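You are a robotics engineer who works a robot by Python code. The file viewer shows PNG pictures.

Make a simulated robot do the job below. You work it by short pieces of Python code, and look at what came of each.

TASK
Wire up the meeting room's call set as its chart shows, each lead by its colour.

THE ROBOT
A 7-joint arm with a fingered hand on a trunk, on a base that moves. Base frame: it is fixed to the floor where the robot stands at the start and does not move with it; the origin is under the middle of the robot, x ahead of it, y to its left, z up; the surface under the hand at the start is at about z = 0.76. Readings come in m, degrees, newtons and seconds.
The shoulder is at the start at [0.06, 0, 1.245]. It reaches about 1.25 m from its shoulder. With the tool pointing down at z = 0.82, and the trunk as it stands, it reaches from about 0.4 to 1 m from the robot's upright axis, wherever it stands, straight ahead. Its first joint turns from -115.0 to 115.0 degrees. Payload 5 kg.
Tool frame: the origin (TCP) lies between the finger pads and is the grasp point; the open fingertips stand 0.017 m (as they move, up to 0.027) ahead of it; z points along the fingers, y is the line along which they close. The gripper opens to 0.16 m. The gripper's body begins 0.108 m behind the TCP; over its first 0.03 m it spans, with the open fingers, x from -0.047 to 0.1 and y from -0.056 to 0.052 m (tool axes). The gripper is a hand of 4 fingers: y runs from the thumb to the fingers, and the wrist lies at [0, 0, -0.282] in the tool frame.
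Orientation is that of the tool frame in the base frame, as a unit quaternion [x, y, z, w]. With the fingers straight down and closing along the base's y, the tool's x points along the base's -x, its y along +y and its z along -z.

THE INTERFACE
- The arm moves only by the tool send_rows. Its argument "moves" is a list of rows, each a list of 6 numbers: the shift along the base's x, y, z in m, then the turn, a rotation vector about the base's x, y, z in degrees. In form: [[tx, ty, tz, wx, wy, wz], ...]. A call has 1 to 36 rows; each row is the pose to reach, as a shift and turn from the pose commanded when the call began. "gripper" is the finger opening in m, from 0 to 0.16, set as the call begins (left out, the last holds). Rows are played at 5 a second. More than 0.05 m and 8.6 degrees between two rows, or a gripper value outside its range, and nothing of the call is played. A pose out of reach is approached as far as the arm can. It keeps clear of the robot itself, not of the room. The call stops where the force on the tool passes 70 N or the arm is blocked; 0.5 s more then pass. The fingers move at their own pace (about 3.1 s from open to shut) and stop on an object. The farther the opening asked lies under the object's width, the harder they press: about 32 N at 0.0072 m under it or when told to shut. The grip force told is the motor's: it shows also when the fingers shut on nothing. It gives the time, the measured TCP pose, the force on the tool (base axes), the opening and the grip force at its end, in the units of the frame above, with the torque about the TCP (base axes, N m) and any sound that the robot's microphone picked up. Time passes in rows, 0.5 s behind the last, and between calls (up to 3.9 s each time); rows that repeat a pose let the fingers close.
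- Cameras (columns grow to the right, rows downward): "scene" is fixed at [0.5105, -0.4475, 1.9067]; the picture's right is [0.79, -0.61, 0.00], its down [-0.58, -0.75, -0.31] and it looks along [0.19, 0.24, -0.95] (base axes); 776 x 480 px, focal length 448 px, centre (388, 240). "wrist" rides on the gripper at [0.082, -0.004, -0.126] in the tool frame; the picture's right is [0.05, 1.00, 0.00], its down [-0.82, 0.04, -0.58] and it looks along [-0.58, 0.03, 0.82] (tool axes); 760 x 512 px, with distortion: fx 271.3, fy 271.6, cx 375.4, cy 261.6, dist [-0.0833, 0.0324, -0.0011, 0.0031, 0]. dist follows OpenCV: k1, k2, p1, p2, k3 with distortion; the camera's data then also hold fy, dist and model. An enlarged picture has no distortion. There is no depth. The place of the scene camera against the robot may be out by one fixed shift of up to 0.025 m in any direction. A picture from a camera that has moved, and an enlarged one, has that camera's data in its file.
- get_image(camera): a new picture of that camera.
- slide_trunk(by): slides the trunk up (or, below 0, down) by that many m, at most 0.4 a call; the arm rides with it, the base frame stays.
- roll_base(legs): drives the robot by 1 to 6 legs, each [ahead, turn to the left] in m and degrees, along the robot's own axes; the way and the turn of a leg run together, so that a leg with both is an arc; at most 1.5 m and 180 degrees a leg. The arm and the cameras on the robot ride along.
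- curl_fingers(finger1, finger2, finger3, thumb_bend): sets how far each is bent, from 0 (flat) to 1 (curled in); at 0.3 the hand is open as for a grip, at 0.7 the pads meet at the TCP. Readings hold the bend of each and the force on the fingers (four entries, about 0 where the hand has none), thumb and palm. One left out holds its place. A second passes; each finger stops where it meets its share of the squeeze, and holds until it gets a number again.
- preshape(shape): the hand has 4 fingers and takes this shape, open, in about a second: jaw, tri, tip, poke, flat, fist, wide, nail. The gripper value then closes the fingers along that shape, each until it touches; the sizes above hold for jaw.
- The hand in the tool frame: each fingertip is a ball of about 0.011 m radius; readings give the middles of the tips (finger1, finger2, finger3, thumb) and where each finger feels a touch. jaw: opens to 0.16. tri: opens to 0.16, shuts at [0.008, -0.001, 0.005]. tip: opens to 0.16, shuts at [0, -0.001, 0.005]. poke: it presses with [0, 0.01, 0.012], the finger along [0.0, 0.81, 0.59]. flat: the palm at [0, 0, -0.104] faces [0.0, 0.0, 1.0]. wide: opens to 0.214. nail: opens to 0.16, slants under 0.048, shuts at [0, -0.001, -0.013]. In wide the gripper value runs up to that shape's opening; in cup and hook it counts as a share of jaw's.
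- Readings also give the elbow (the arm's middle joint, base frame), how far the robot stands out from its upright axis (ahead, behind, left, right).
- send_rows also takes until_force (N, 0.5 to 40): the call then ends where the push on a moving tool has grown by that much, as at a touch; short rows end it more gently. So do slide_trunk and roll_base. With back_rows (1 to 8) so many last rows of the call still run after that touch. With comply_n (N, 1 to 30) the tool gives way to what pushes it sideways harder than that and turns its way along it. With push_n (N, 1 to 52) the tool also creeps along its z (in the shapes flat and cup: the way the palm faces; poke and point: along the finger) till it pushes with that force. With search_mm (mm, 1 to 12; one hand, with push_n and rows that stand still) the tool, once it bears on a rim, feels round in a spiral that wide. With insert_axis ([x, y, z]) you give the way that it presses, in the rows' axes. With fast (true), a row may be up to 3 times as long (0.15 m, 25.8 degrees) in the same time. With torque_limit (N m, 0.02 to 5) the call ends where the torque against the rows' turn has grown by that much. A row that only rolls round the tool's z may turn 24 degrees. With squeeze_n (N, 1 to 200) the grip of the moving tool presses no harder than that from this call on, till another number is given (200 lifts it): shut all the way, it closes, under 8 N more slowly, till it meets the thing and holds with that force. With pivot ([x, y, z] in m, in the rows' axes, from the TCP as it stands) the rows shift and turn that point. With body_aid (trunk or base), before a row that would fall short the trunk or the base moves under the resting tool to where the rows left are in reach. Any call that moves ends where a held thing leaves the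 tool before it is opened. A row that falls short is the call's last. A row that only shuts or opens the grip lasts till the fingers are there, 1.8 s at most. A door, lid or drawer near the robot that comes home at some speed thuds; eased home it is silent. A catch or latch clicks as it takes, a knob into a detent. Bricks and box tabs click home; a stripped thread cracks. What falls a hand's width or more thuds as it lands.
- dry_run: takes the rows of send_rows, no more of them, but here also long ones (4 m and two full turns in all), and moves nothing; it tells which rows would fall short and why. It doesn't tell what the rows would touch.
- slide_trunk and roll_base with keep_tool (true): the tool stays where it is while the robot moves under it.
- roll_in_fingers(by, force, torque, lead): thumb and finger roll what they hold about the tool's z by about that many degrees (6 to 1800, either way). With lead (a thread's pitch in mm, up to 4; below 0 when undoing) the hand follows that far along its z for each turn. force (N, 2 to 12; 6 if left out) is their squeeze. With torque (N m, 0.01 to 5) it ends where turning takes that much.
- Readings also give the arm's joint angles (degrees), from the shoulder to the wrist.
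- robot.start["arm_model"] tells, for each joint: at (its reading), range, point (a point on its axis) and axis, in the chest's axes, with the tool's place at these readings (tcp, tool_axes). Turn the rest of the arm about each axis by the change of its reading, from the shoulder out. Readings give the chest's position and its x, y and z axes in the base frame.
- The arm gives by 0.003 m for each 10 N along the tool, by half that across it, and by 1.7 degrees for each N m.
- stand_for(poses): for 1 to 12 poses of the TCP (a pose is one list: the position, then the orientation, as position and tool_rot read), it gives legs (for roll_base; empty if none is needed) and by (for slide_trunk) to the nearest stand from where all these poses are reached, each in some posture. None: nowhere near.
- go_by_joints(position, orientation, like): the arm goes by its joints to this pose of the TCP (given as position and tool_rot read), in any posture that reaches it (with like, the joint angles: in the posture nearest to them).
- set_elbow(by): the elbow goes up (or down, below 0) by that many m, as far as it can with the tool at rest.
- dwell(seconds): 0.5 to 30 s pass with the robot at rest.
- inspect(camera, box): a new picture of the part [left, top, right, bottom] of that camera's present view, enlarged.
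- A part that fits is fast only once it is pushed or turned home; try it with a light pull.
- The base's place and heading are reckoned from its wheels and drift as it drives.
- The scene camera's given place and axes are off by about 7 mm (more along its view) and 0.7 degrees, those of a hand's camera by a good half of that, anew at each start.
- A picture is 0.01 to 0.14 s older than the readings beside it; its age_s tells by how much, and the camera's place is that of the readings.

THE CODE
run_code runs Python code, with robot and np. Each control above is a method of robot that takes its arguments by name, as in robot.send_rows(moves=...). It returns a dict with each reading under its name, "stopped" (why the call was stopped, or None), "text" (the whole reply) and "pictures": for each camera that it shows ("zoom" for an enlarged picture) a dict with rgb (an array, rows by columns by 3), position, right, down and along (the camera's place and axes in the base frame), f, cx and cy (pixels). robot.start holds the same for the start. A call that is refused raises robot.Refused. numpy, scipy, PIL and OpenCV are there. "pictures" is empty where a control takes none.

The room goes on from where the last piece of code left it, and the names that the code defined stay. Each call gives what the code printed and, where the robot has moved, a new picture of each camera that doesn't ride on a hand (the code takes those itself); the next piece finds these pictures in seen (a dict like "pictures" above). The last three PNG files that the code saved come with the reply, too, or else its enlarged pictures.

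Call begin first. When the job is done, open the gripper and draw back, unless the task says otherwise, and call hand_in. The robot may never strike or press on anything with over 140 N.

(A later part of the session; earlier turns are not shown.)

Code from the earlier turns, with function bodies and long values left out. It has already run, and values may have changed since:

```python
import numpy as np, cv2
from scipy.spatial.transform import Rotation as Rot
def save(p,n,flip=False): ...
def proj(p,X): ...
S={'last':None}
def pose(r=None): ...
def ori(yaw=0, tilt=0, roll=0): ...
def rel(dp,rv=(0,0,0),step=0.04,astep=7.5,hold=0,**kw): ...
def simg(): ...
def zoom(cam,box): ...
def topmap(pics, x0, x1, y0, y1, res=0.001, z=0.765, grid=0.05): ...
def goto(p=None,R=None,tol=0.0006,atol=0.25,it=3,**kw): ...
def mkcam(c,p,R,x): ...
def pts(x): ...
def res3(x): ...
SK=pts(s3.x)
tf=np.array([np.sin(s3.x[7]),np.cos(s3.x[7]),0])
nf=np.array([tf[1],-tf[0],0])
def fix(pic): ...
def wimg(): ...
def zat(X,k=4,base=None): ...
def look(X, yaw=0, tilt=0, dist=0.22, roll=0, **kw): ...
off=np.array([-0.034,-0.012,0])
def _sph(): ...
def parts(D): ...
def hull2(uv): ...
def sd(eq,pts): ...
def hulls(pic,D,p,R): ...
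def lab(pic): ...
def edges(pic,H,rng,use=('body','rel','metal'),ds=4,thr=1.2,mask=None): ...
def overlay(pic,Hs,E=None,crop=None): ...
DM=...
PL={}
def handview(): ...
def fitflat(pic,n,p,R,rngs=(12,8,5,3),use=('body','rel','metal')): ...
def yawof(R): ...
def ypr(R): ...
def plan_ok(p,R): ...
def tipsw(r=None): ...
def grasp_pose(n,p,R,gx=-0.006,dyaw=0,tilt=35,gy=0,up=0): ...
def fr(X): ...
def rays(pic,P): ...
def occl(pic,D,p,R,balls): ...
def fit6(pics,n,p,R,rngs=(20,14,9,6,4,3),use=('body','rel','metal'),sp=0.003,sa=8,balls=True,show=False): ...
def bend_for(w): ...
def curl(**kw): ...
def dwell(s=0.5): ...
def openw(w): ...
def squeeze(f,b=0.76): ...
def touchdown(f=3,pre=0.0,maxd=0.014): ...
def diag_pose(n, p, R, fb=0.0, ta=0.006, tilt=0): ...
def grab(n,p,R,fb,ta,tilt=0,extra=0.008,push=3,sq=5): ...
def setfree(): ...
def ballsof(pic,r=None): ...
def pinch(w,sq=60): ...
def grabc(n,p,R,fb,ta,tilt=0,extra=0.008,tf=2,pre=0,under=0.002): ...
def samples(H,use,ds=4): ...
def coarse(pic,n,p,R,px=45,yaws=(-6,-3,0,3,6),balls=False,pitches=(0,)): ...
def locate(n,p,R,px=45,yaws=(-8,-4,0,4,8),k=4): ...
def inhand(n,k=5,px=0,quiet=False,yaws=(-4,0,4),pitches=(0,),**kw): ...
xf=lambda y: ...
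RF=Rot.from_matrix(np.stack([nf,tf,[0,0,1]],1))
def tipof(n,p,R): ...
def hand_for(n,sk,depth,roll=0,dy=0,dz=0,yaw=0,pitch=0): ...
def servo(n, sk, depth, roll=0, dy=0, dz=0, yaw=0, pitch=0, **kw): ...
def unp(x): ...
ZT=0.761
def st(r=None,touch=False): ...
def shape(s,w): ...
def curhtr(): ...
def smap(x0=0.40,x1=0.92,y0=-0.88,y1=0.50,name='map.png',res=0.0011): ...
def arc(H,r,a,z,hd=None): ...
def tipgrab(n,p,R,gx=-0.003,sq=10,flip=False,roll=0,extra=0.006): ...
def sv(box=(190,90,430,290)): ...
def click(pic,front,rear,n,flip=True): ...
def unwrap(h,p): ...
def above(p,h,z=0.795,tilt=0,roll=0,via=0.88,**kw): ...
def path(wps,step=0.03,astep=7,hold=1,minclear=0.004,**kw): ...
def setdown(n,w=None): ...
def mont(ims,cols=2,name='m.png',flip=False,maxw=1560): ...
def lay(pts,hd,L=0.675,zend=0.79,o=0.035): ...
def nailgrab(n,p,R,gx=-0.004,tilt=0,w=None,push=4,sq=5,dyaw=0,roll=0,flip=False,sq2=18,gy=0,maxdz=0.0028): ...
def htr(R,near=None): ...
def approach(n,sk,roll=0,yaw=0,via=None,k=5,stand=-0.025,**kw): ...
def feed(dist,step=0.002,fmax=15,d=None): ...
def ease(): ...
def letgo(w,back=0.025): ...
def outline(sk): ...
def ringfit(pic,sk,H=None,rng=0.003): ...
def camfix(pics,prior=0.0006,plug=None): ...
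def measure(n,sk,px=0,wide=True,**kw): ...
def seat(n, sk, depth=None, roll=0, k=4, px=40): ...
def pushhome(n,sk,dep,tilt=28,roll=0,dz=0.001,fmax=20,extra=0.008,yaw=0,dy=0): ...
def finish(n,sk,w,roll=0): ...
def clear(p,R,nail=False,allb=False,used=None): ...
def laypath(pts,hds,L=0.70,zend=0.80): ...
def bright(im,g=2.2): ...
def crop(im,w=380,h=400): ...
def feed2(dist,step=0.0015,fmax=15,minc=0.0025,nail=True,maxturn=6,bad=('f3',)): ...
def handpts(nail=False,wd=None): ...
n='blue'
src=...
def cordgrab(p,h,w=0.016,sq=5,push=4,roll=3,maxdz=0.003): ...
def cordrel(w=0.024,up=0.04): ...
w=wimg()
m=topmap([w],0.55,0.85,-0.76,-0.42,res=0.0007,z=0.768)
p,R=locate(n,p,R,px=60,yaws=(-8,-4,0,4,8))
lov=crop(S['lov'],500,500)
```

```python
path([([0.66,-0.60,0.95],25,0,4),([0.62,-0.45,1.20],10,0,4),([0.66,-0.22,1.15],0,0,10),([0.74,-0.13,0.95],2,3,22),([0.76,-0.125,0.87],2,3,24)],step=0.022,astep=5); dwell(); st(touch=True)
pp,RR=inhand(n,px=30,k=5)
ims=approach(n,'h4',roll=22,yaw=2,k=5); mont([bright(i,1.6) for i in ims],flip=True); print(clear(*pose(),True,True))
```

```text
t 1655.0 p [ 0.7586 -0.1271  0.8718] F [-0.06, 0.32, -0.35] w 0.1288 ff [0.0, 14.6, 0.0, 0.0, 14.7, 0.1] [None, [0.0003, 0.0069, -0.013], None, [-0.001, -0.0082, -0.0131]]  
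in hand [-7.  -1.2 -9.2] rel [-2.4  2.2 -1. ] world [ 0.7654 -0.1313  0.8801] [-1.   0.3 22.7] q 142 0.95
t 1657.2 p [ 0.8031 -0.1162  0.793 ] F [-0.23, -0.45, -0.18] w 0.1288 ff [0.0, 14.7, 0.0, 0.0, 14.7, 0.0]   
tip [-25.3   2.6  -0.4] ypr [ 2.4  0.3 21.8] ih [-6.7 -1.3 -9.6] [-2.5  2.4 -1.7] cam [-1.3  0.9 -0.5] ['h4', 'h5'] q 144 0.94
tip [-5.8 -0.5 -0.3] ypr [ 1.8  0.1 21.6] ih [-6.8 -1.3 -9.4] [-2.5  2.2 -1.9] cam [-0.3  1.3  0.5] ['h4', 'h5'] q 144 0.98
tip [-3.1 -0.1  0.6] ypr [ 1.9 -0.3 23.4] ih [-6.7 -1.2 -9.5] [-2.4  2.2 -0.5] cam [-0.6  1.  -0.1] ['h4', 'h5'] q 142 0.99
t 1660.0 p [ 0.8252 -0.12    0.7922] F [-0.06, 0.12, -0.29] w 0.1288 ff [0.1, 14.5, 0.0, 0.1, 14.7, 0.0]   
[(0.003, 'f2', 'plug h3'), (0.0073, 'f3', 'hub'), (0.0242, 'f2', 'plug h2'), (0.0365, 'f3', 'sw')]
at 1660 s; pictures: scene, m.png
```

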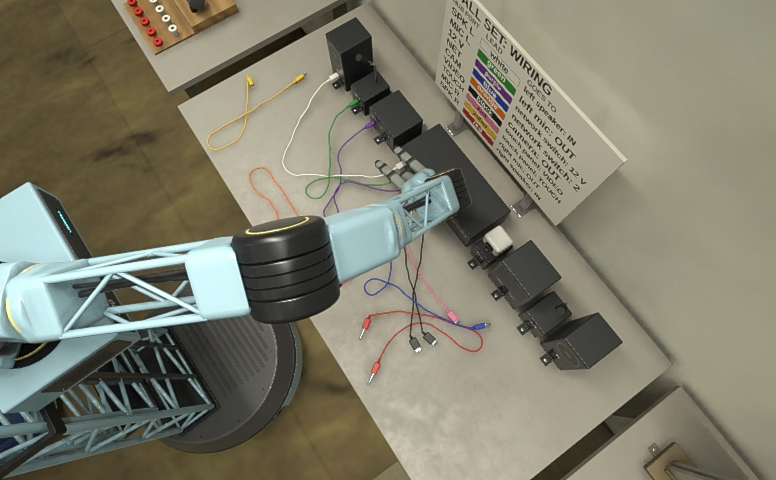

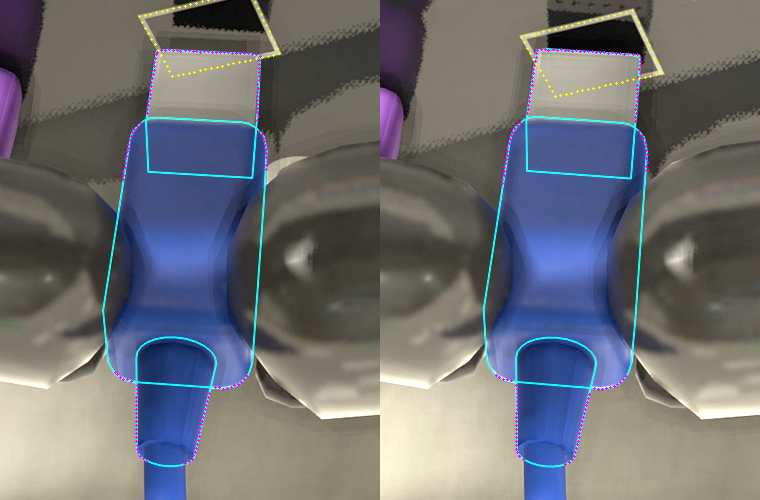

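```python
rel([0,0,-0.0004],hold=1)
ok=feed(0.009,step=0.001,fmax=4.5); st(touch=True); print(S['last']['text'][:600])
z=zat(SK['h4']-nf*0.008,6); mont([bright(crop(z['rgb'],500,500),1.6)],flip=True)
```

```text
1.0:0.2(0.2,-0.2) | 2.0:-0.3(0.2,0.1) | 3.0:-0.1(-0.1,0.1) | 4.0:1.8(-0.1,0.1) | 5.0:3.4(0.4,0.9) | 6.0:7.0(0.8,1.7)
t 1665.9 p [ 0.8295 -0.1208  0.7924] F [-6.98, 1.2, 1.66] w 0.1286 ff [0.0, 16.1, 0.0, 0.0, 14.7, 0.0]   
t 1665.9 p [ 0.8295 -0.1208  0.7924] F [-6.98, 1.2, 1.66] w 0.1286 ff [0.0, 16.1, 0.0, 0.0, 14.7, 0.0] [None, [-0.0001, 0.0073, -0.0131], None, [-0.0011, -0.0078, -0.0135]]  
time: 1665.9
position: [0.8295, -0.1208, 0.7924]
tool_rot: [-0.005, 0.978, 0.206, 0.028]
contact_force: [-6.6, 0.9, 0.9]
mean force: [-6.98, 1.2, 1.66]
moment: [-0.05, -0.1, -0.01]
gripper_width: 0.1286
grasp_force: 14.9
shape: fingers
bend: [0.04, 0.73, 0.01, 0.58]
finger forces: [0.0, 16.1, 0.0, 0.0, 14.7, 0.0]
fingertips: [[0.0298, 0.1216, -0.0126], [-0.0004, 0.0133, -0.0127], [-0.0302, 0.1245, -0.015], [0.0001, -0.0181, -0.0146]]
touch: [-, [-0.0001, 0.0073, -0.0131], -, [-0.0011, -0.0078, -0.0135]]
joint angles: [35.6, 74.4, 31.4, 74.4, -10.9, 41.8, -106.2]
elbow: [0.4727, -0.2674, 1.3598
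at 1666 s; pictures: scene, m.png
```

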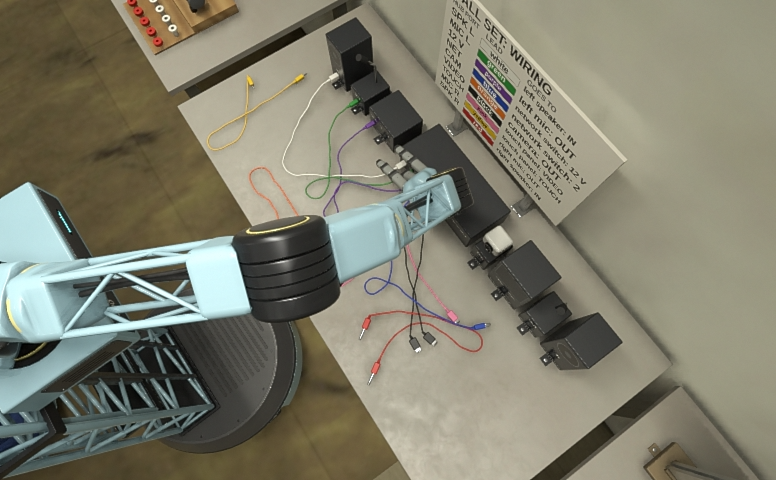

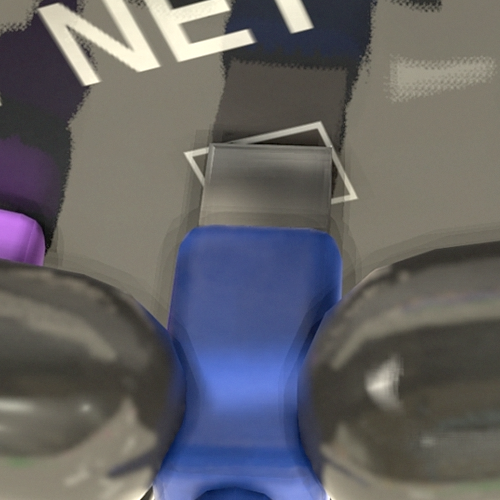

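```python
src='''
def probe(n,sk,roll,yaw,pitch=0,fmax=4.5,dist=0.007,k=5,dy=0,dz=0,minc=-0.002,nail=True):
    t,Rh=hand_for(n,sk,0.002,roll,yaw=yaw,pitch=pitch); c=clear(t,Rh,nail,True); print('--- roll',roll,'yaw',yaw,'pitch',pitch,c[:2])
    assert c[0][0]>minc
    measure(n,sk,k=k); servo(n,sk,-0.003,roll,yaw=yaw,pitch=pitch,dy=dy,dz=dz); dwell()
    e,_,_=measure(n,sk,k=k); im=crop(S['ov'][0],380,500)
    rel(RF.apply([-0.0015-e[0],dy-e[1],dz-e[2]]),step=0.002,hold=3); st(touch=True)
    dv=(RF*Rot.from_euler('ZY',[yaw*0.6,pitch*0.6],degrees=True)).apply([1,0,0])
    p0=pose()[0]; feed(dist,step=0.001,fmax=fmax,d=dv); print('hand went',round(float((pose()[0]-p0)@nf*1000),1),'from -1.5')
    return bright(im,1.6),bright(crop(zat(SK[sk]-nf*0.008,6)['rgb'],380,500),1.6)
'''
open('h36.py','w').write(src); exec(src)
rel(-nf*0.005,step=0.002,hold=2); dwell()
ims=probe(n,'h4',15,4); mont(list(ims),flip=True)
```

```text
--- roll 15 yaw 4 pitch 0 [(-0.0013, 'f2', 'plug h3'), (0.0031, 'f3', 'hub')]
tip [-2.9 -0.9  0.4] ypr [ 2.1 -0.5 23.2] ih [-6.7 -1.1 -9.6] [-2.1  2.  -0.7] cam [-1.8  0.4 -0.6] ['h4', 'h5'] q 146 0.99
tip [-2.5  0.2 -0.6] ypr [ 3.9 -0.4 15.1] ih [-6.7 -1.  -9.5] [-2.   1.8 -0.8] cam [-0.4  0.9  0.1] ['h4', 'h5'] q 146 0.98
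t 1670.1 p [ 0.8259 -0.122   0.793 ] F [-0.27, -0.17, 0.01] w 0.1286 ff [0.0, 15.5, 0.1, 0.1, 15.5, 0.1] [None, [-0.0003, 0.006, -0.0133], None, [-0.001, -0.0081, -0.0139]]  
1.0:-0.1(-0.4,-0.2) | 2.0:0.7(-0.5,0.3) | 3.0:2.3(-1.0,0.3) | 4.0:4.7(-1.2,0.7)
t 1674.5 p [ 0.8283 -0.1228  0.7928] F [-4.79, -0.97, 0.7] w 0.1287 ff [0.0, 16.1, 0.1, 0.1, 16.7, 0.0]   
hand went 2.4 from -1.5
at 1675 s; pictures: scene, m.png
```

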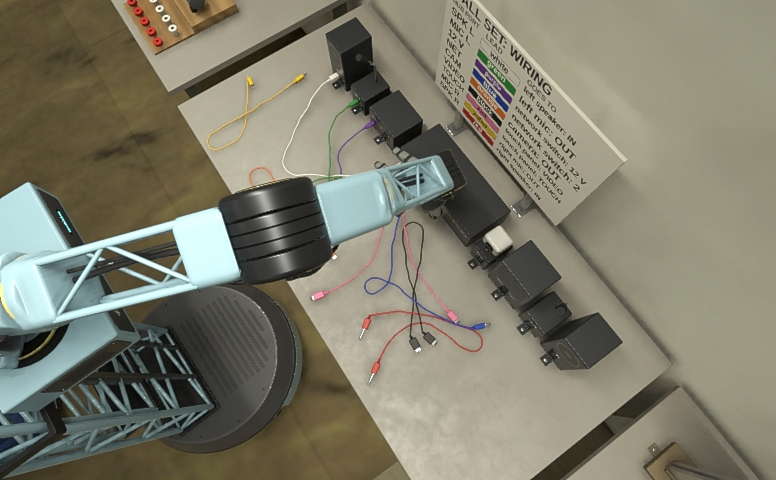

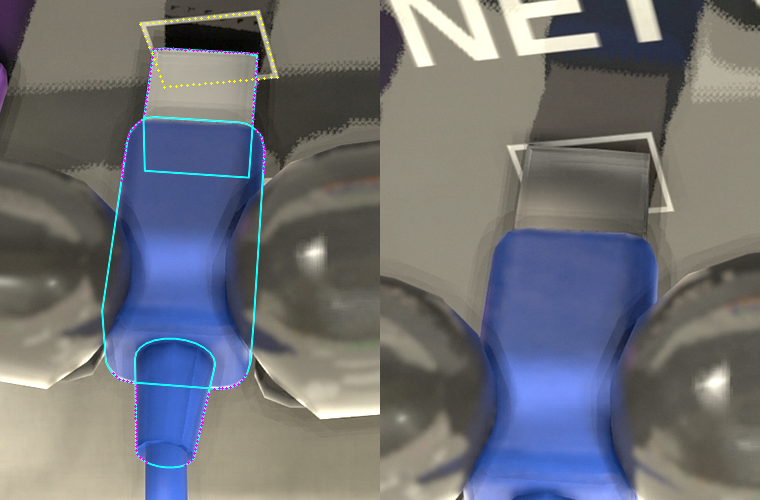

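```python
rel(-nf*0.004,step=0.002,hold=2); dwell()
ims=probe(n,'h4',9,5,minc=-0.004); st(touch=True)
z=zat(SK['h4']-nf*0.02+tf*0.015,3)
mont(list(ims)+[bright(crop(z['rgb'],600,500),1.6)],flip=True)
```

```text
--- roll 9 yaw 5 pitch 0 [(-0.0028, 'f2', 'plug h3'), (0.0033, 'f3', 'hub')]
tip [-1.9  0.6  0.1] ypr [ 4.1 -0.  15.1] ih [-6.6 -1.  -9.5] [-2.   2.2 -0.8] cam [-0.  -0.1  0.3] ['h4', 'h5'] q 144 0.99
tip [-3.1 -0.4 -0.4] ypr [4.9 0.  8.6] ih [-6.7 -1.  -9.2] [-2.   1.8 -0.9] cam [-0.3  0.6 -0.3] ['h4', 'h5'] q 143 0.97
t 1678.2 p [ 0.8263 -0.1241  0.7915] F [-0.39, -0.32, 0.04] w 0.1287 ff [0.0, 15.7, 0.0, 0.0, 15.9, 0.0] [None, [-0.0003, 0.0077, -0.0125], None, [-0.0014, -0.008, -0.0125]]  
1.0:0.2(0.1,0.0) | 2.0:2.4(-0.1,0.3) | 3.0:2.9(-0.5,-0.1) | 4.0:4.5(-0.8,1.0)
t 1682.6 p [ 0.828  -0.1239  0.792 ] F [-4.56, -0.53, 1.04] w 0.1286 ff [0.0, 16.1, 0.0, 0.0, 16.1, 0.0]   
hand went 1.7 from -1.5
t 1682.6 p [ 0.828  -0.1239  0.792 ] F [-4.56, -0.53, 1.04] w 0.1286 ff [0.0, 16.1, 0.0, 0.0, 16.1, 0.0] [None, [-0.0001, 0.0071, -0.0133], None, [-0.0008, -0.0076, -0.0132]]
at 1683 s; pictures: scene, m.png
```

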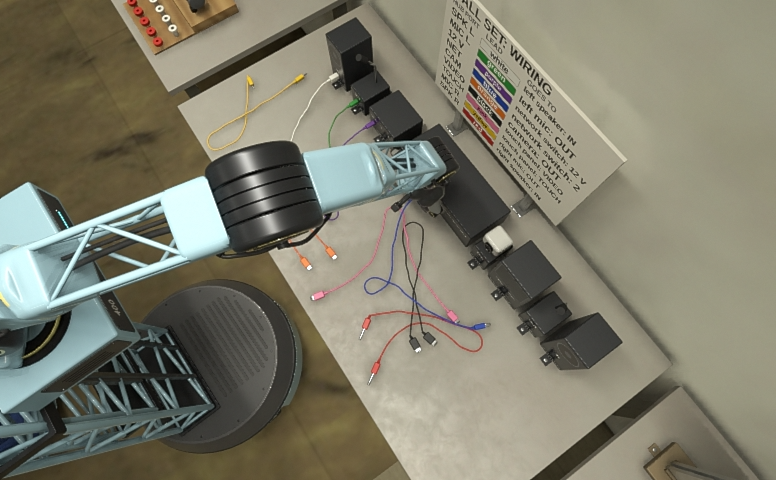

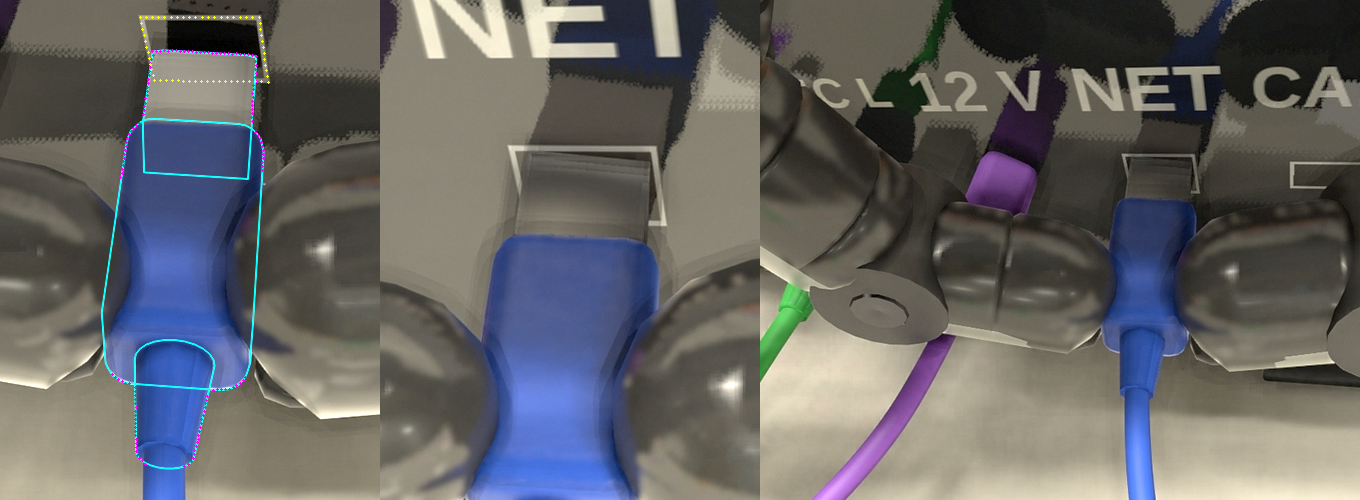

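```python
rel(-nf*0.004,step=0.002,hold=2); dwell()
measure(n,'h4',k=5); servo(n,'h4',-0.003,6,yaw=4.5); dwell(); st(touch=True)
assert np.linalg.norm(S['last']['mean force'])<2
ims=probe(n,'h4',3,4,minc=-0.006); st(touch=True)
z=zat(SK['h4']-nf*0.02+tf*0.015,3)
mont(list(ims)+[bright(crop(z['rgb'],600,500),1.6)],flip=True)
```

```text
tip [-0.   0.3 -0.9] ypr [ 5.  -0.2  8.7] ih [-6.7 -1.  -9.4] [-1.9  1.6 -0.8] cam [-0.8  0.2 -0.7] ['h4'] q 146 0.97
t 1685.4 p [ 0.8223 -0.1242  0.7915] F [-0.09, -0.11, 0.0] w 0.1286 ff [0.2, 15.7, 0.0, 0.1, 15.8, 0.0] [None, [0.0007, 0.0071, -0.0131], None, [-0.0015, -0.0079, -0.0126]]  
--- roll 3 yaw 4 pitch 0 [(-0.0048, 'f2', 'plug h3'), (0.0007, 'f3', 'hub')]
tip [-4.4  0.2  0.8] ypr [ 4.5 -0.2  5.9] ih [-6.8 -1.  -9.2] [-1.9  1.6 -0.9] cam [-0.4  1.1 -0.1] ['h4', 'h5'] q 146 0.97
tip [-1.6  0.6  0.6] ypr [ 4.1 -0.1  3.4] ih [-6.7 -1.  -9.3] [-1.9  1.6 -0.8] cam [-0.2 -0.7 -0.3] ['h4'] q 145 0.98
t 1687.7 p [ 0.824  -0.1234  0.7919] F [-0.35, -0.09, 1.25] w 0.1287 ff [0.0, 17.3, 0.0, 0.1, 16.0, 0.1] [None, [-0.0006, 0.0088, -0.0119], None, [0.0003, -0.008, -0.0137]]  
1.0:0.3(-0.6,0.7) | 2.0:0.8(-0.6,1.7) | 3.0:0.8(0.5,0.7) | 4.0:4.0(-0.2,1.4) | 5.0:4.3(0.4,1.1) | 6.0:6.9(-1.1,1.9)
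t 1694.2 p [ 0.829  -0.1247  0.7922] F [-6.98, -0.73, 1.89] w 0.1319 ff [0.0, 20.5, 0.0, 0.0, 14.0, 0.0]   
hand went 5.1 from -1.5
t 1694.2 p [ 0.829  -0.1247  0.7922] F [-6.98, -0.73, 1.89] w 0.1319 ff [0.0, 20.5, 0.0, 0.0, 14.0, 0.0] [None, [-0.0025, 0.0157, -0.0121], None, [-0.0001, -0.0076, -0.0127]]
at 1694 s; pictures: scene, m.png
```

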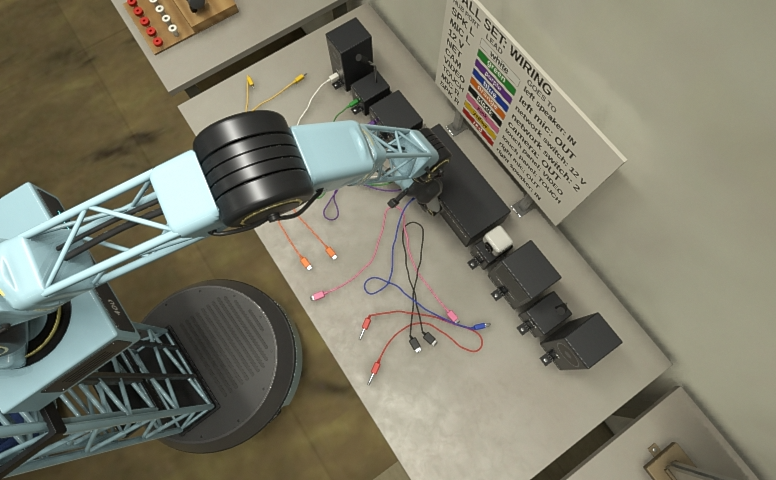

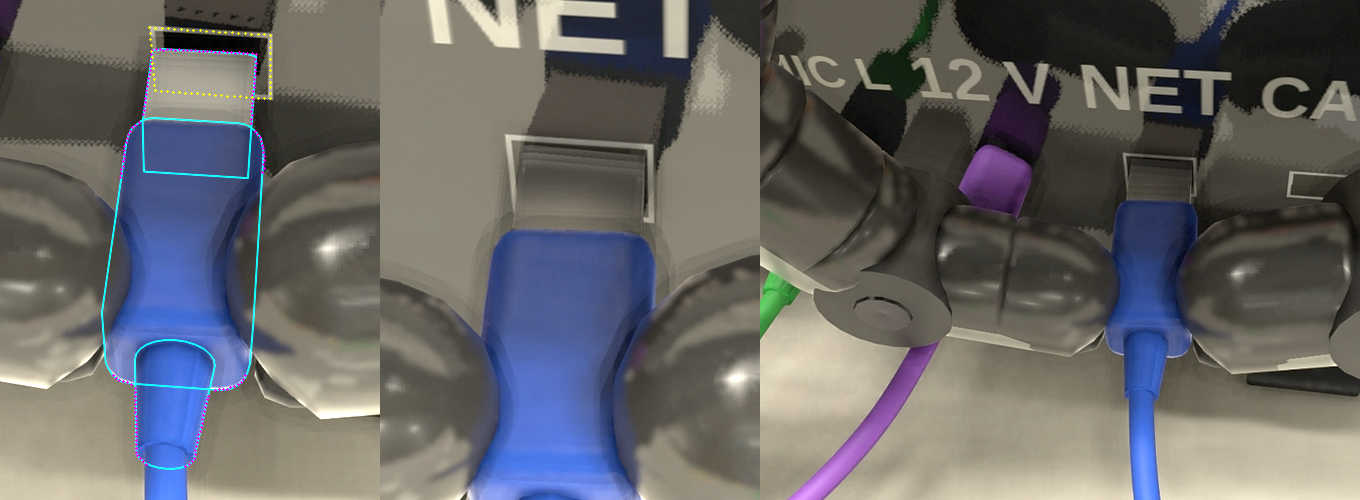

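```python
rel(-nf*0.008,step=0.002,hold=1); rel(-nf*0.015+[0,0,0.03],step=0.008,hold=1); st(touch=True)
path([([0.76,-0.12,0.90],2,2,1),([0.75,0.05,0.90],2,2,1)],step=0.02,astep=5); dwell()
pp,RR=inhand(n,px=30,k=5)
t,Rh=hand_for(n,'sw2',0.004,0,yaw=4); print(clear(t,Rh,True,True))
ims=approach(n,'sw2',roll=0,yaw=4,k=5); mont([bright(i,1.6) for i in ims],flip=True); print(clear(*pose(),True,True))
```

```text
t 1697.0 p [ 0.8068 -0.1228  0.8224] F [0.1, -0.2, 0.7] w 0.1319 ff [0.0, 13.7, 0.0, 0.0, 13.6, 0.0] [None, [0.0001, 0.007, -0.0126], None, [0.0001, -0.0074, -0.0126]]  
in hand [-7.1 -0.6 -9. ] rel [-1.5  1.5 -2.7] world [0.7591 0.0494 0.9066] [ 0.8 -0.2 -1.7] q 152 0.97
[(-0.0017, 'f3', 'sw'), (-0.0001, 'f3', 'micL'), (0.0066, 'th', 'plug h1'), (0.0104, 'th', 'hub')]
t 1704.0 p [0.8097 0.0559 0.7945] F [0.05, -0.11, -0.01] w 0.1318 ff [0.0, 13.6, 0.0, 0.0, 13.6, 0.0]   
tip [-26.6   0.6   2.7] ypr [ 3.7 -0.9  0.8] ih [-7.3 -0.5 -8.4] [-1.3  0.9 -1.7] cam [-0.6  0.2  0.1] ['sw1', 'sw2'] q 152 0.95
tip [-7.1  0.4  0. ] ypr [4.2 0.3 0.6] ih [-7.1 -0.5 -8.6] [-1.4  1.1 -1. ] cam [-0.6  0.5 -0. ] ['sw1', 'sw2'] q 154 0.98
tip [-3.5 -0.   0.9] ypr [4.2 0.1 0.3] ih [-6.9 -0.5 -9. ] [-1.3  1.3 -1. ] cam [-1.  -0.  -0.1] ['sw1', 'sw2'] q 155 0.95
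t 1706.8 p [0.8334 0.0532 0.7925] F [-0.08, -0.48, -0.19] w 0.1318 ff [0.1, 13.5, 0.0, 0.1, 13.6, 0.0]   
[(0.005, 'f3', 'sw'), (0.007, 'f3', 'micL'), (0.0088, 'th', 'plug h1'), (0.0117, 'f3', 'plug micL')]
at 1707 s; pictures: scene, m.png
```

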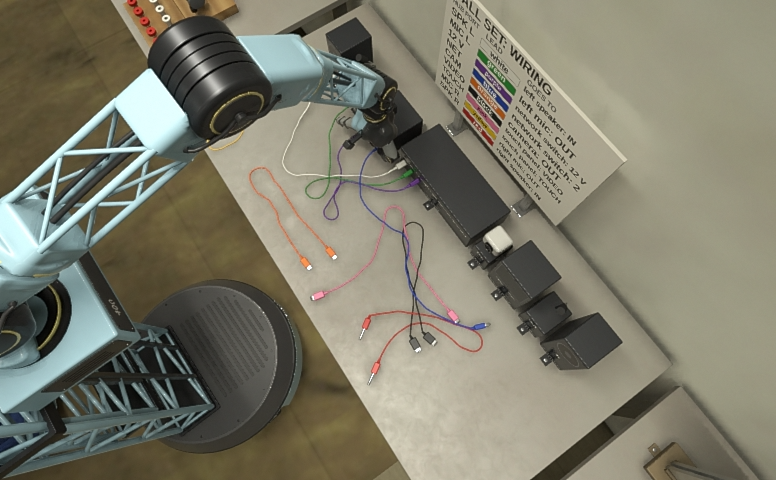

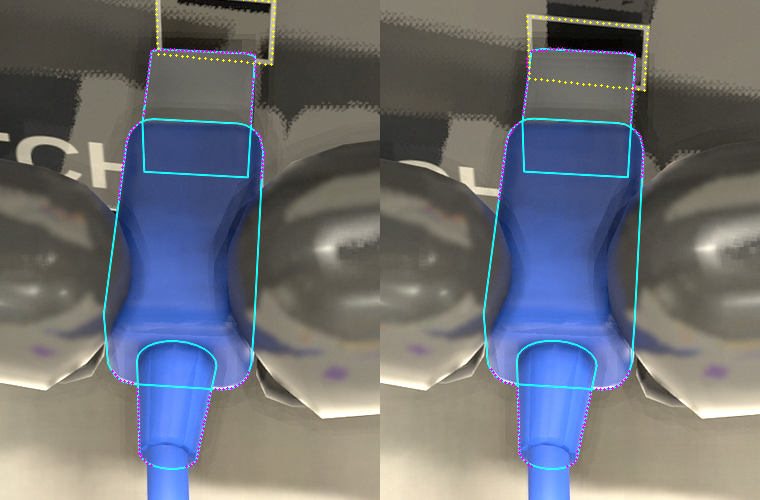

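```python
rel([0,0,-0.0007],hold=2); p0=pose()[0]
ok=feed(0.008,step=0.001,fmax=4.5,d=Rot.from_euler('z',2,degrees=True).apply(nf)); st(touch=True); print((pose()[0]-p0)@nf, clear(*pose(),True,True))
z=zat(SK['sw2']-nf*0.008,6); mont([bright(crop(z['rgb'],500,500),1.6)],flip=True)
```

```text
1.0:0.2(0.1,-0.3) | 2.0:0.4(0.5,0.1) | 3.0:-0.3(-0.1,0.0) | 4.0:0.3(0.5,-0.4) | 5.0:1.2(-0.0,0.5) | 6.0:2.6(1.0,0.2) | 7.0:3.7(0.2,0.6) | 8.0:4.7(-0.2,0.8)
t 1714.7 p [0.8391 0.0534 0.7912] F [-4.75, 0.04, 0.82] w 0.1322 ff [0.1, 14.1, 0.4, 0.1, 14.0, 0.0]   
t 1714.7 p [0.8391 0.0534 0.7912] F [-4.75, 0.04, 0.82] w 0.1322 ff [0.1, 14.1, 0.4, 0.1, 14.0, 0.0] [None, [-0.0008, 0.0068, -0.0135], [-0.0413, 0.0939, -0.0513], [0.0, -0.0082, -0.0148]]  
0.005930534776498403 [(-0.0004, 'f3', 'sw'), (0.0016, 'f3', 'micL'), (0.0089, 'th', 'plug h1'), (0.0111, 'f3', 'plug micL')]
at 1715 s; pictures: scene, m.png
```

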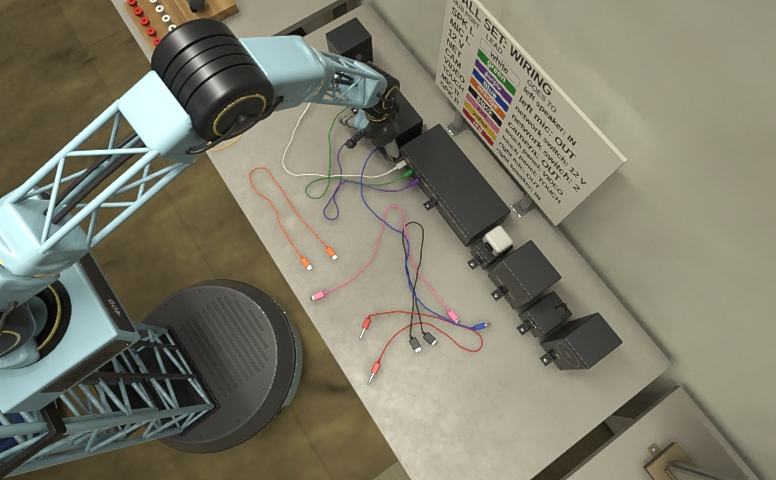

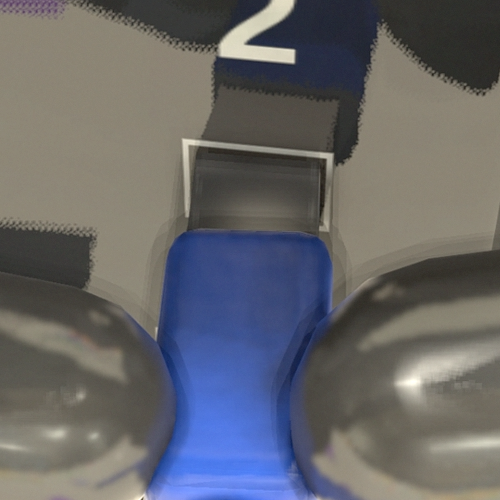

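```python
w=wimg(); q,Q=S['ih']; tipc=w['tcp']+w['R'].apply(q+Q.apply([0.02,0,0.004])); u,v=proj(w,tipc); BOXT=[u-38,v-26,u+38,v+26]
a=zoom('wrist',BOXT)['rgb']
rel(-nf*0.006,step=0.002,hold=3); st(touch=True)
b=zoom('wrist',BOXT)['rgb']
mont([bright(crop(a,500,500),2.2),bright(crop(b,500,500),2.2)],flip=True)
```

```text
t 1716.0 p [0.8359 0.0544 0.7915] F [0.25, -0.12, -0.04] w 0.1322 ff [0.1, 14.1, 0.0, 0.0, 13.8, 0.0] [None, [0.0001, 0.0067, -0.0129], None, [-0.0001, -0.0071, -0.013]]
at 1716 s; pictures: scene, m.png
```

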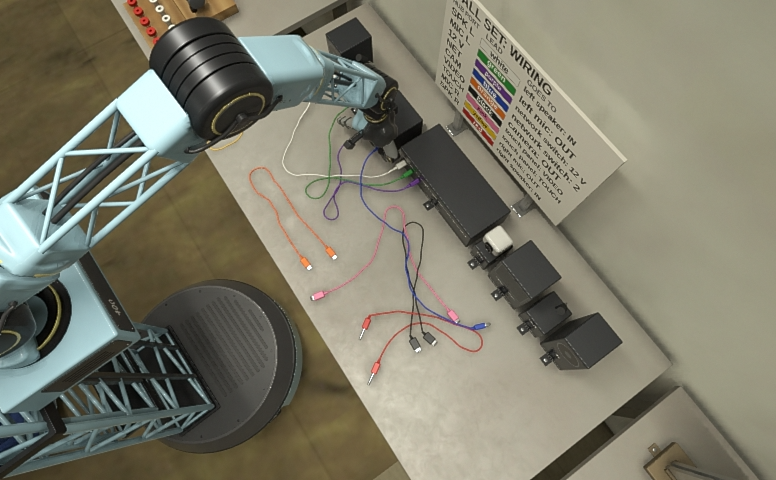

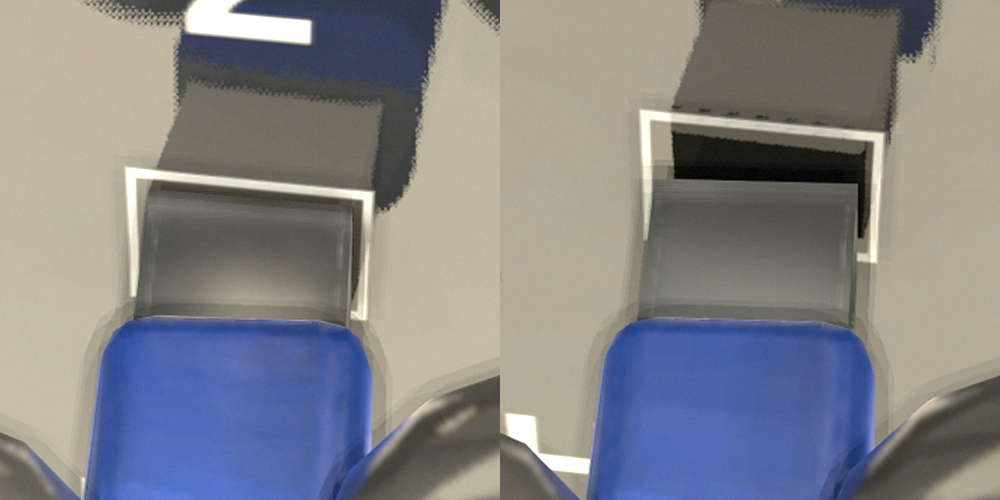

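View /workdir/runs/start0/nail.png

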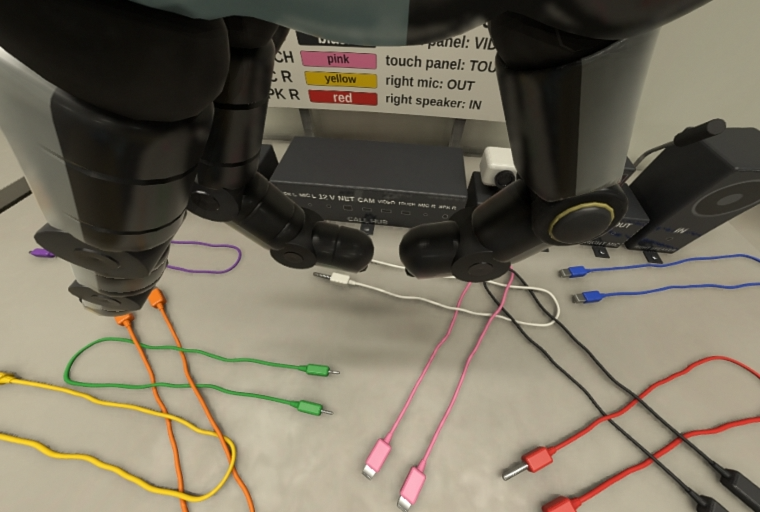

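```python
rel(-nf*0.02+[0,0,0.03],step=0.008,hold=1)
path([([0.72,0.03,0.98],0,0,0),([0.62,-0.25,1.15],-30,0,0),([0.52,-0.55,1.05],-70,0,0),([0.54,-0.68,0.80],-93,0,0)],step=0.025,astep=6); dwell()
p,R=setdown(n); lov=crop(S['lov'],500,500)
rel([0,0,0.03],gripper=0.022,step=0.015,hold=2); w=wimg()
za=zat(w['tcp']+w['R'].apply([0,0.016,-0.004]),9,w); zb=zat(w['tcp']+w['R'].apply([0,-0.018,-0.004]),9,w)
mont([lov,bright(crop(za['rgb'],500,500),2.5),bright(crop(zb['rgb'],500,500),2.5)],flip=True); print(S['last']['fingertips'])
```

```text
t 1733.2 p [ 0.5405 -0.6798  0.7604] F [0.1, 0.7, 0.2] w 0.1322 ff [0.0, 13.6, 0.1, 0.0, 13.8, 0.1]  STOP stopped in row 7: the force on the tool changed by as much a 
located [ 0.5329 -0.6866  0.7674] -78.2
[[0.0296, 0.125, -0.0153], [-0.0003, 0.0225, -0.0124], [-0.0294, 0.1239, -0.0148], [-0.0001, -0.0246, -0.0142]]
at 1737 s; pictures: scene, m.png
```

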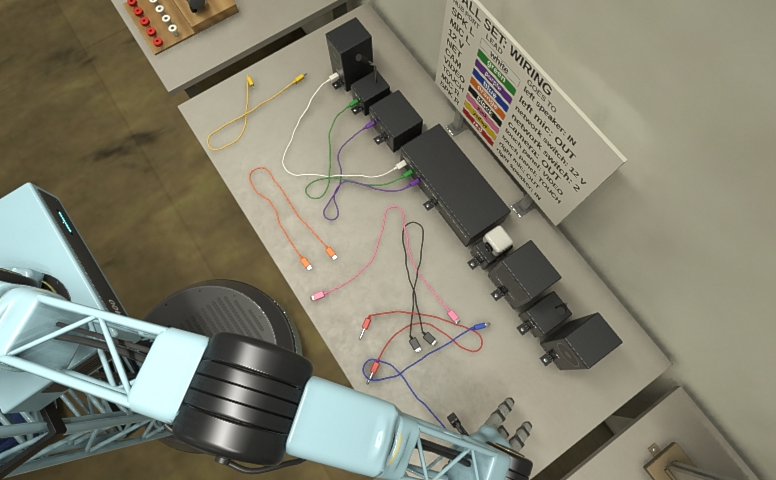

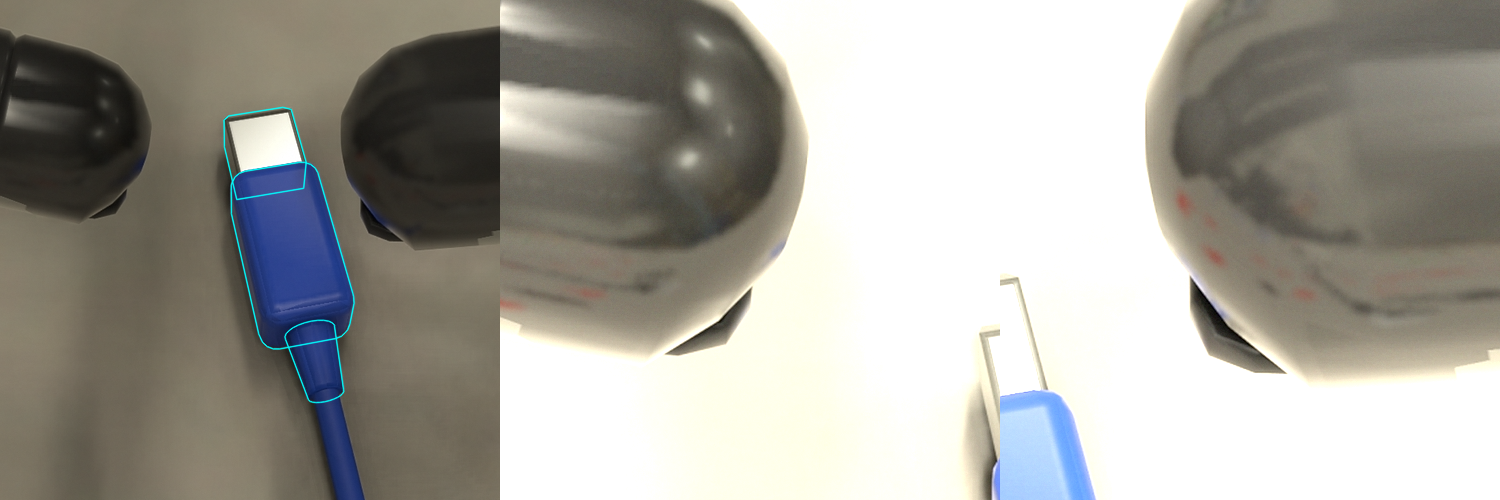

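```python
PL['blue'][0]=(p,R)
path([([0.56,-0.58,1.0],-70,10,0),([0.62,-0.40,1.3],-35,50,0)],step=0.04,astep=8)
print(plan_ok(np.array([0.70,-0.34,1.50]),ori(-30,100,0)))
path([([0.70,-0.34,1.48],-30,80,0)],step=0.04,astep=8,gripper=0.014); dwell()
def szoom(X,half):
    s=simg(); s['position']=s['position']+off; u,v=proj(s,X); z=zoom('scene',[u-half*1.6,v-half,u+half*1.6,v+half]); z['position']=z['position']+off; return z
pt,Rt=pose(); z=szoom(pt+Rt.apply([0,0,-0.012]),38); save(bright(z['rgb'],1.8),'z.png'); print(Rt.inv().apply(pt-z['position']))
```

```text
every row is in reach
fingertips at the last pose, as now bent (base frame): [[0.755, -0.226, 1.467], [0.701, -0.315, 1.497], [0.746, -0.221, 1.526], [0.677, -0.353, 1.496]]
[0.4004 0.2131 0.204 ]
at 1743 s; pictures: scene, z.png
```

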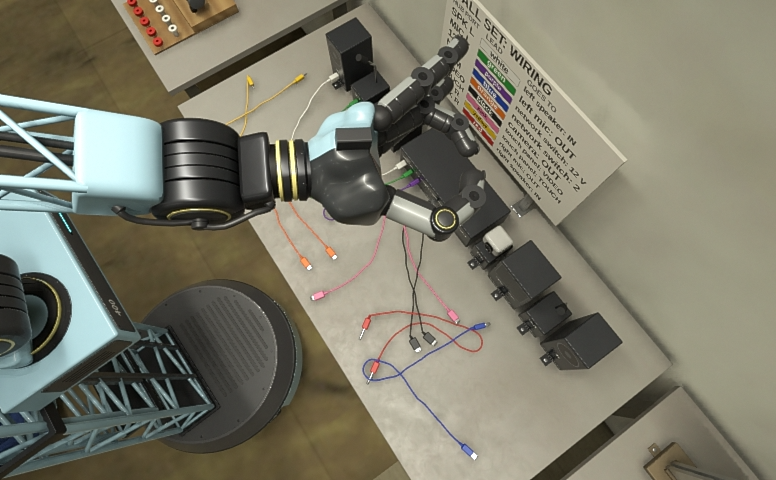

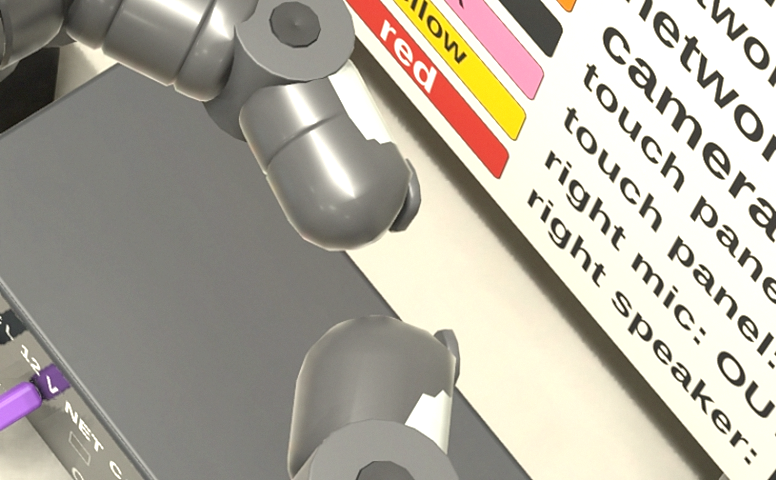

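```python
C=simg()['position']+off
path([([0.60,-0.447,1.50],0,100,0)],step=0.04,astep=8); dwell()
pt,Rt=pose(); z1=szoom(pt+Rt.apply([0,0,-0.012]),38); print(Rt.inv().apply(pt-z1['position']),pt); z1['tcp']=pt; z1['R']=Rt
try:
    path([([0.56,-0.447,1.56],0,150,0)],step=0.04,astep=8); dwell()
except Exception as e: print(e)
pt,Rt=pose(); z2=szoom(pt+Rt.apply([0,0,-0.005]),38); print(Rt.inv().apply(pt-z2['position'])); z2['tcp']=pt; z2['R']=Rt
mont([bright(z1['rgb'],1.6),bright(z2['rgb'],1.6)],flip=False); print(z1['f'],z2['f'],S['last']['fingertips'])
```

```text
[0.4218 0.0141 0.0536] [ 0.6001 -0.448   1.4998]
[ 0.2447  0.0124 -0.2581]
2830.8 2830.8 [[0.0304, 0.1186, -0.0101], [0.0001, 0.0179, -0.0114], [-0.0305, 0.1232, -0.0152], [-0.0001, -0.0203, -0.013]]
at 1749 s; pictures: scene, m.png
```

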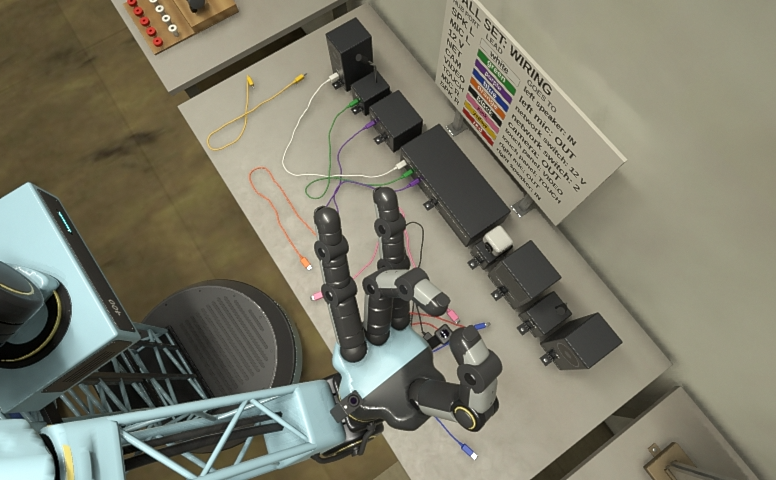

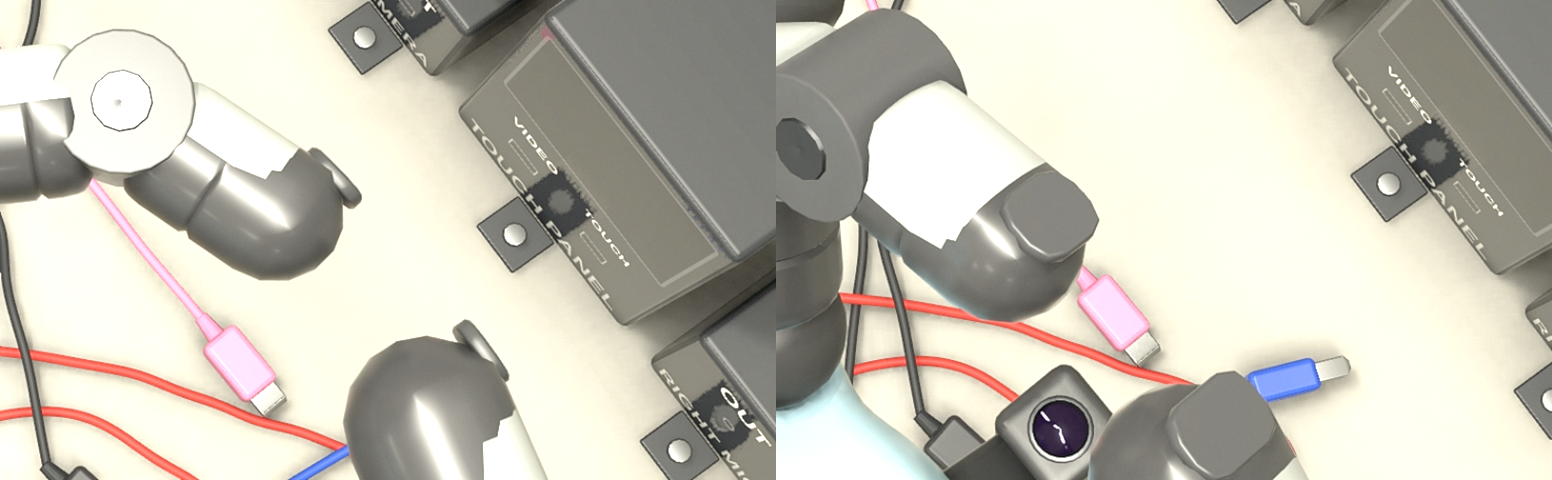

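```python
src='''
def nailtop(n,p,R,xn=-0.013,zn=0.0015,tilt=25,roll=4,sq=5,sq2=10,dyaw=0,extra=0.002,under=0.012):
    D=DM[n]; Rh=ori(yawof(R)+dyaw,tilt,roll); t=p+R.apply([xn,0,zn])-Rh.apply([0,-0.001,-0.0025])
    c=clear(t,Rh,True); assert c[0]>0.002,c
    goto(t+[0,0,0.015],Rh,it=1,gripper=float(D['W']+extra),squeeze_n=20,step=0.015,hold=1)
    goto(t,Rh,it=3,tol=0.0004,step=0.004,hold=1); dwell(); st(touch=True); print('err',((pose()[0]-t)*1000).round(1))
    if np.linalg.norm(S['last']['mean force'])>2.5:
        rel([0,0,0.02],step=0.01); raise RuntimeError('touched early')
    p1,R1=pose(); S['ih']=(R1.inv().apply(p-p1),R1.inv()*R); print('planned',(S['ih'][0]*1000).round(1))
    g=float(max(0,D['W']-under))
    rel([0,0,0],gripper=g,squeeze_n=sq,hold=5); st(touch=True)
    rel([0,0,0.014],step=0.004)
    if sq2: rel([0,0,0],gripper=0.0,squeeze_n=sq2,hold=2)
    curl(finger1=0,finger3=0); st(touch=True); print(S['last']['fingertips'][1::2])
    if min(S['last']['finger forces'][1],S['last']['finger forces'][4])<0.8: raise RuntimeError('nothing held')
'''
open('h37.py','w').write(src); exec(src)
path([([0.60,-0.447,1.45],0,90,0),([0.60,-0.48,1.25],-40,40,0),([0.55,-0.62,1.0],-78,10,0)],step=0.04,astep=8)
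p,R=PL['blue'][0]; above(p,yawof(R),z=0.80,gripper=0.022); p,R=locate(n,p,R)
path([(np.r_[p[:2],0.80],yawof(R),25,4)],astep=6)
nailtop(n,p,R)
rel([0,0,0.02],step=0.01,hold=1); dwell(); pp,RR=inhand(n,px=40,k=5,yaws=(-4,0,4),pitches=(-10,0,10)); st(touch=True)
mont([bright(crop(S['ov'][0],500,500),1.5)],flip=True)
```

```text
located [ 0.5332 -0.686   0.7674] -78.0
t 1767.4 p [ 0.5316 -0.6734  0.7681] F [-0.02, -0.04, -0.47] w 0.0162 ff [0.1, 0.0, 0.1, 0.0, 0.1, 0.0] None  
err [-0.3  0.7  1.4]
planned [-11.2  -1.1   6. ]
t 1769.4 p [ 0.5327 -0.6729  0.7695] F [0.37, 0.43, 1.56] w 0.0071 ff [3.5, 4.0, 0.0, 0.1, 3.9, 0.0] [[0.0337, 0.1098, 0.0044], [-0.0021, 0.0066, -0.0026], None, [-0.0015, -0.0091, -0.0018]]  
t 1772.4 p [ 0.5331 -0.6743  0.7821] F [-0.02, -0.16, -0.16] w 0.1181 ff [0.0, 8.8, 0.0, 0.1, 8.7, 0.1] [None, [-0.0023, 0.0063, -0.0024], None, [-0.0019, -0.0092, -0.0021]]  
[[0.0007, 0.0127, -0.0113], [-0.0002, -0.0167, -0.013]]
in hand [-10.9  -1.5   6.9] rel [-0.8 24.8 -2.9] world [ 0.5335 -0.6859  0.8008] [-79.   -0.4   1.5] q 70 0.97
t 1773.7 p [ 0.5321 -0.6734  0.8026] F [0.36, -0.05, 0.25] w 0.1197 ff [0.1, 8.7, 0.1, 0.1, 8.6, 0.0] [None, [-0.0034, 0.0062, -0.0019], None, [-0.0017, -0.0085, -0.0017]]
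at 1774 s; pictures: scene, m.png
```

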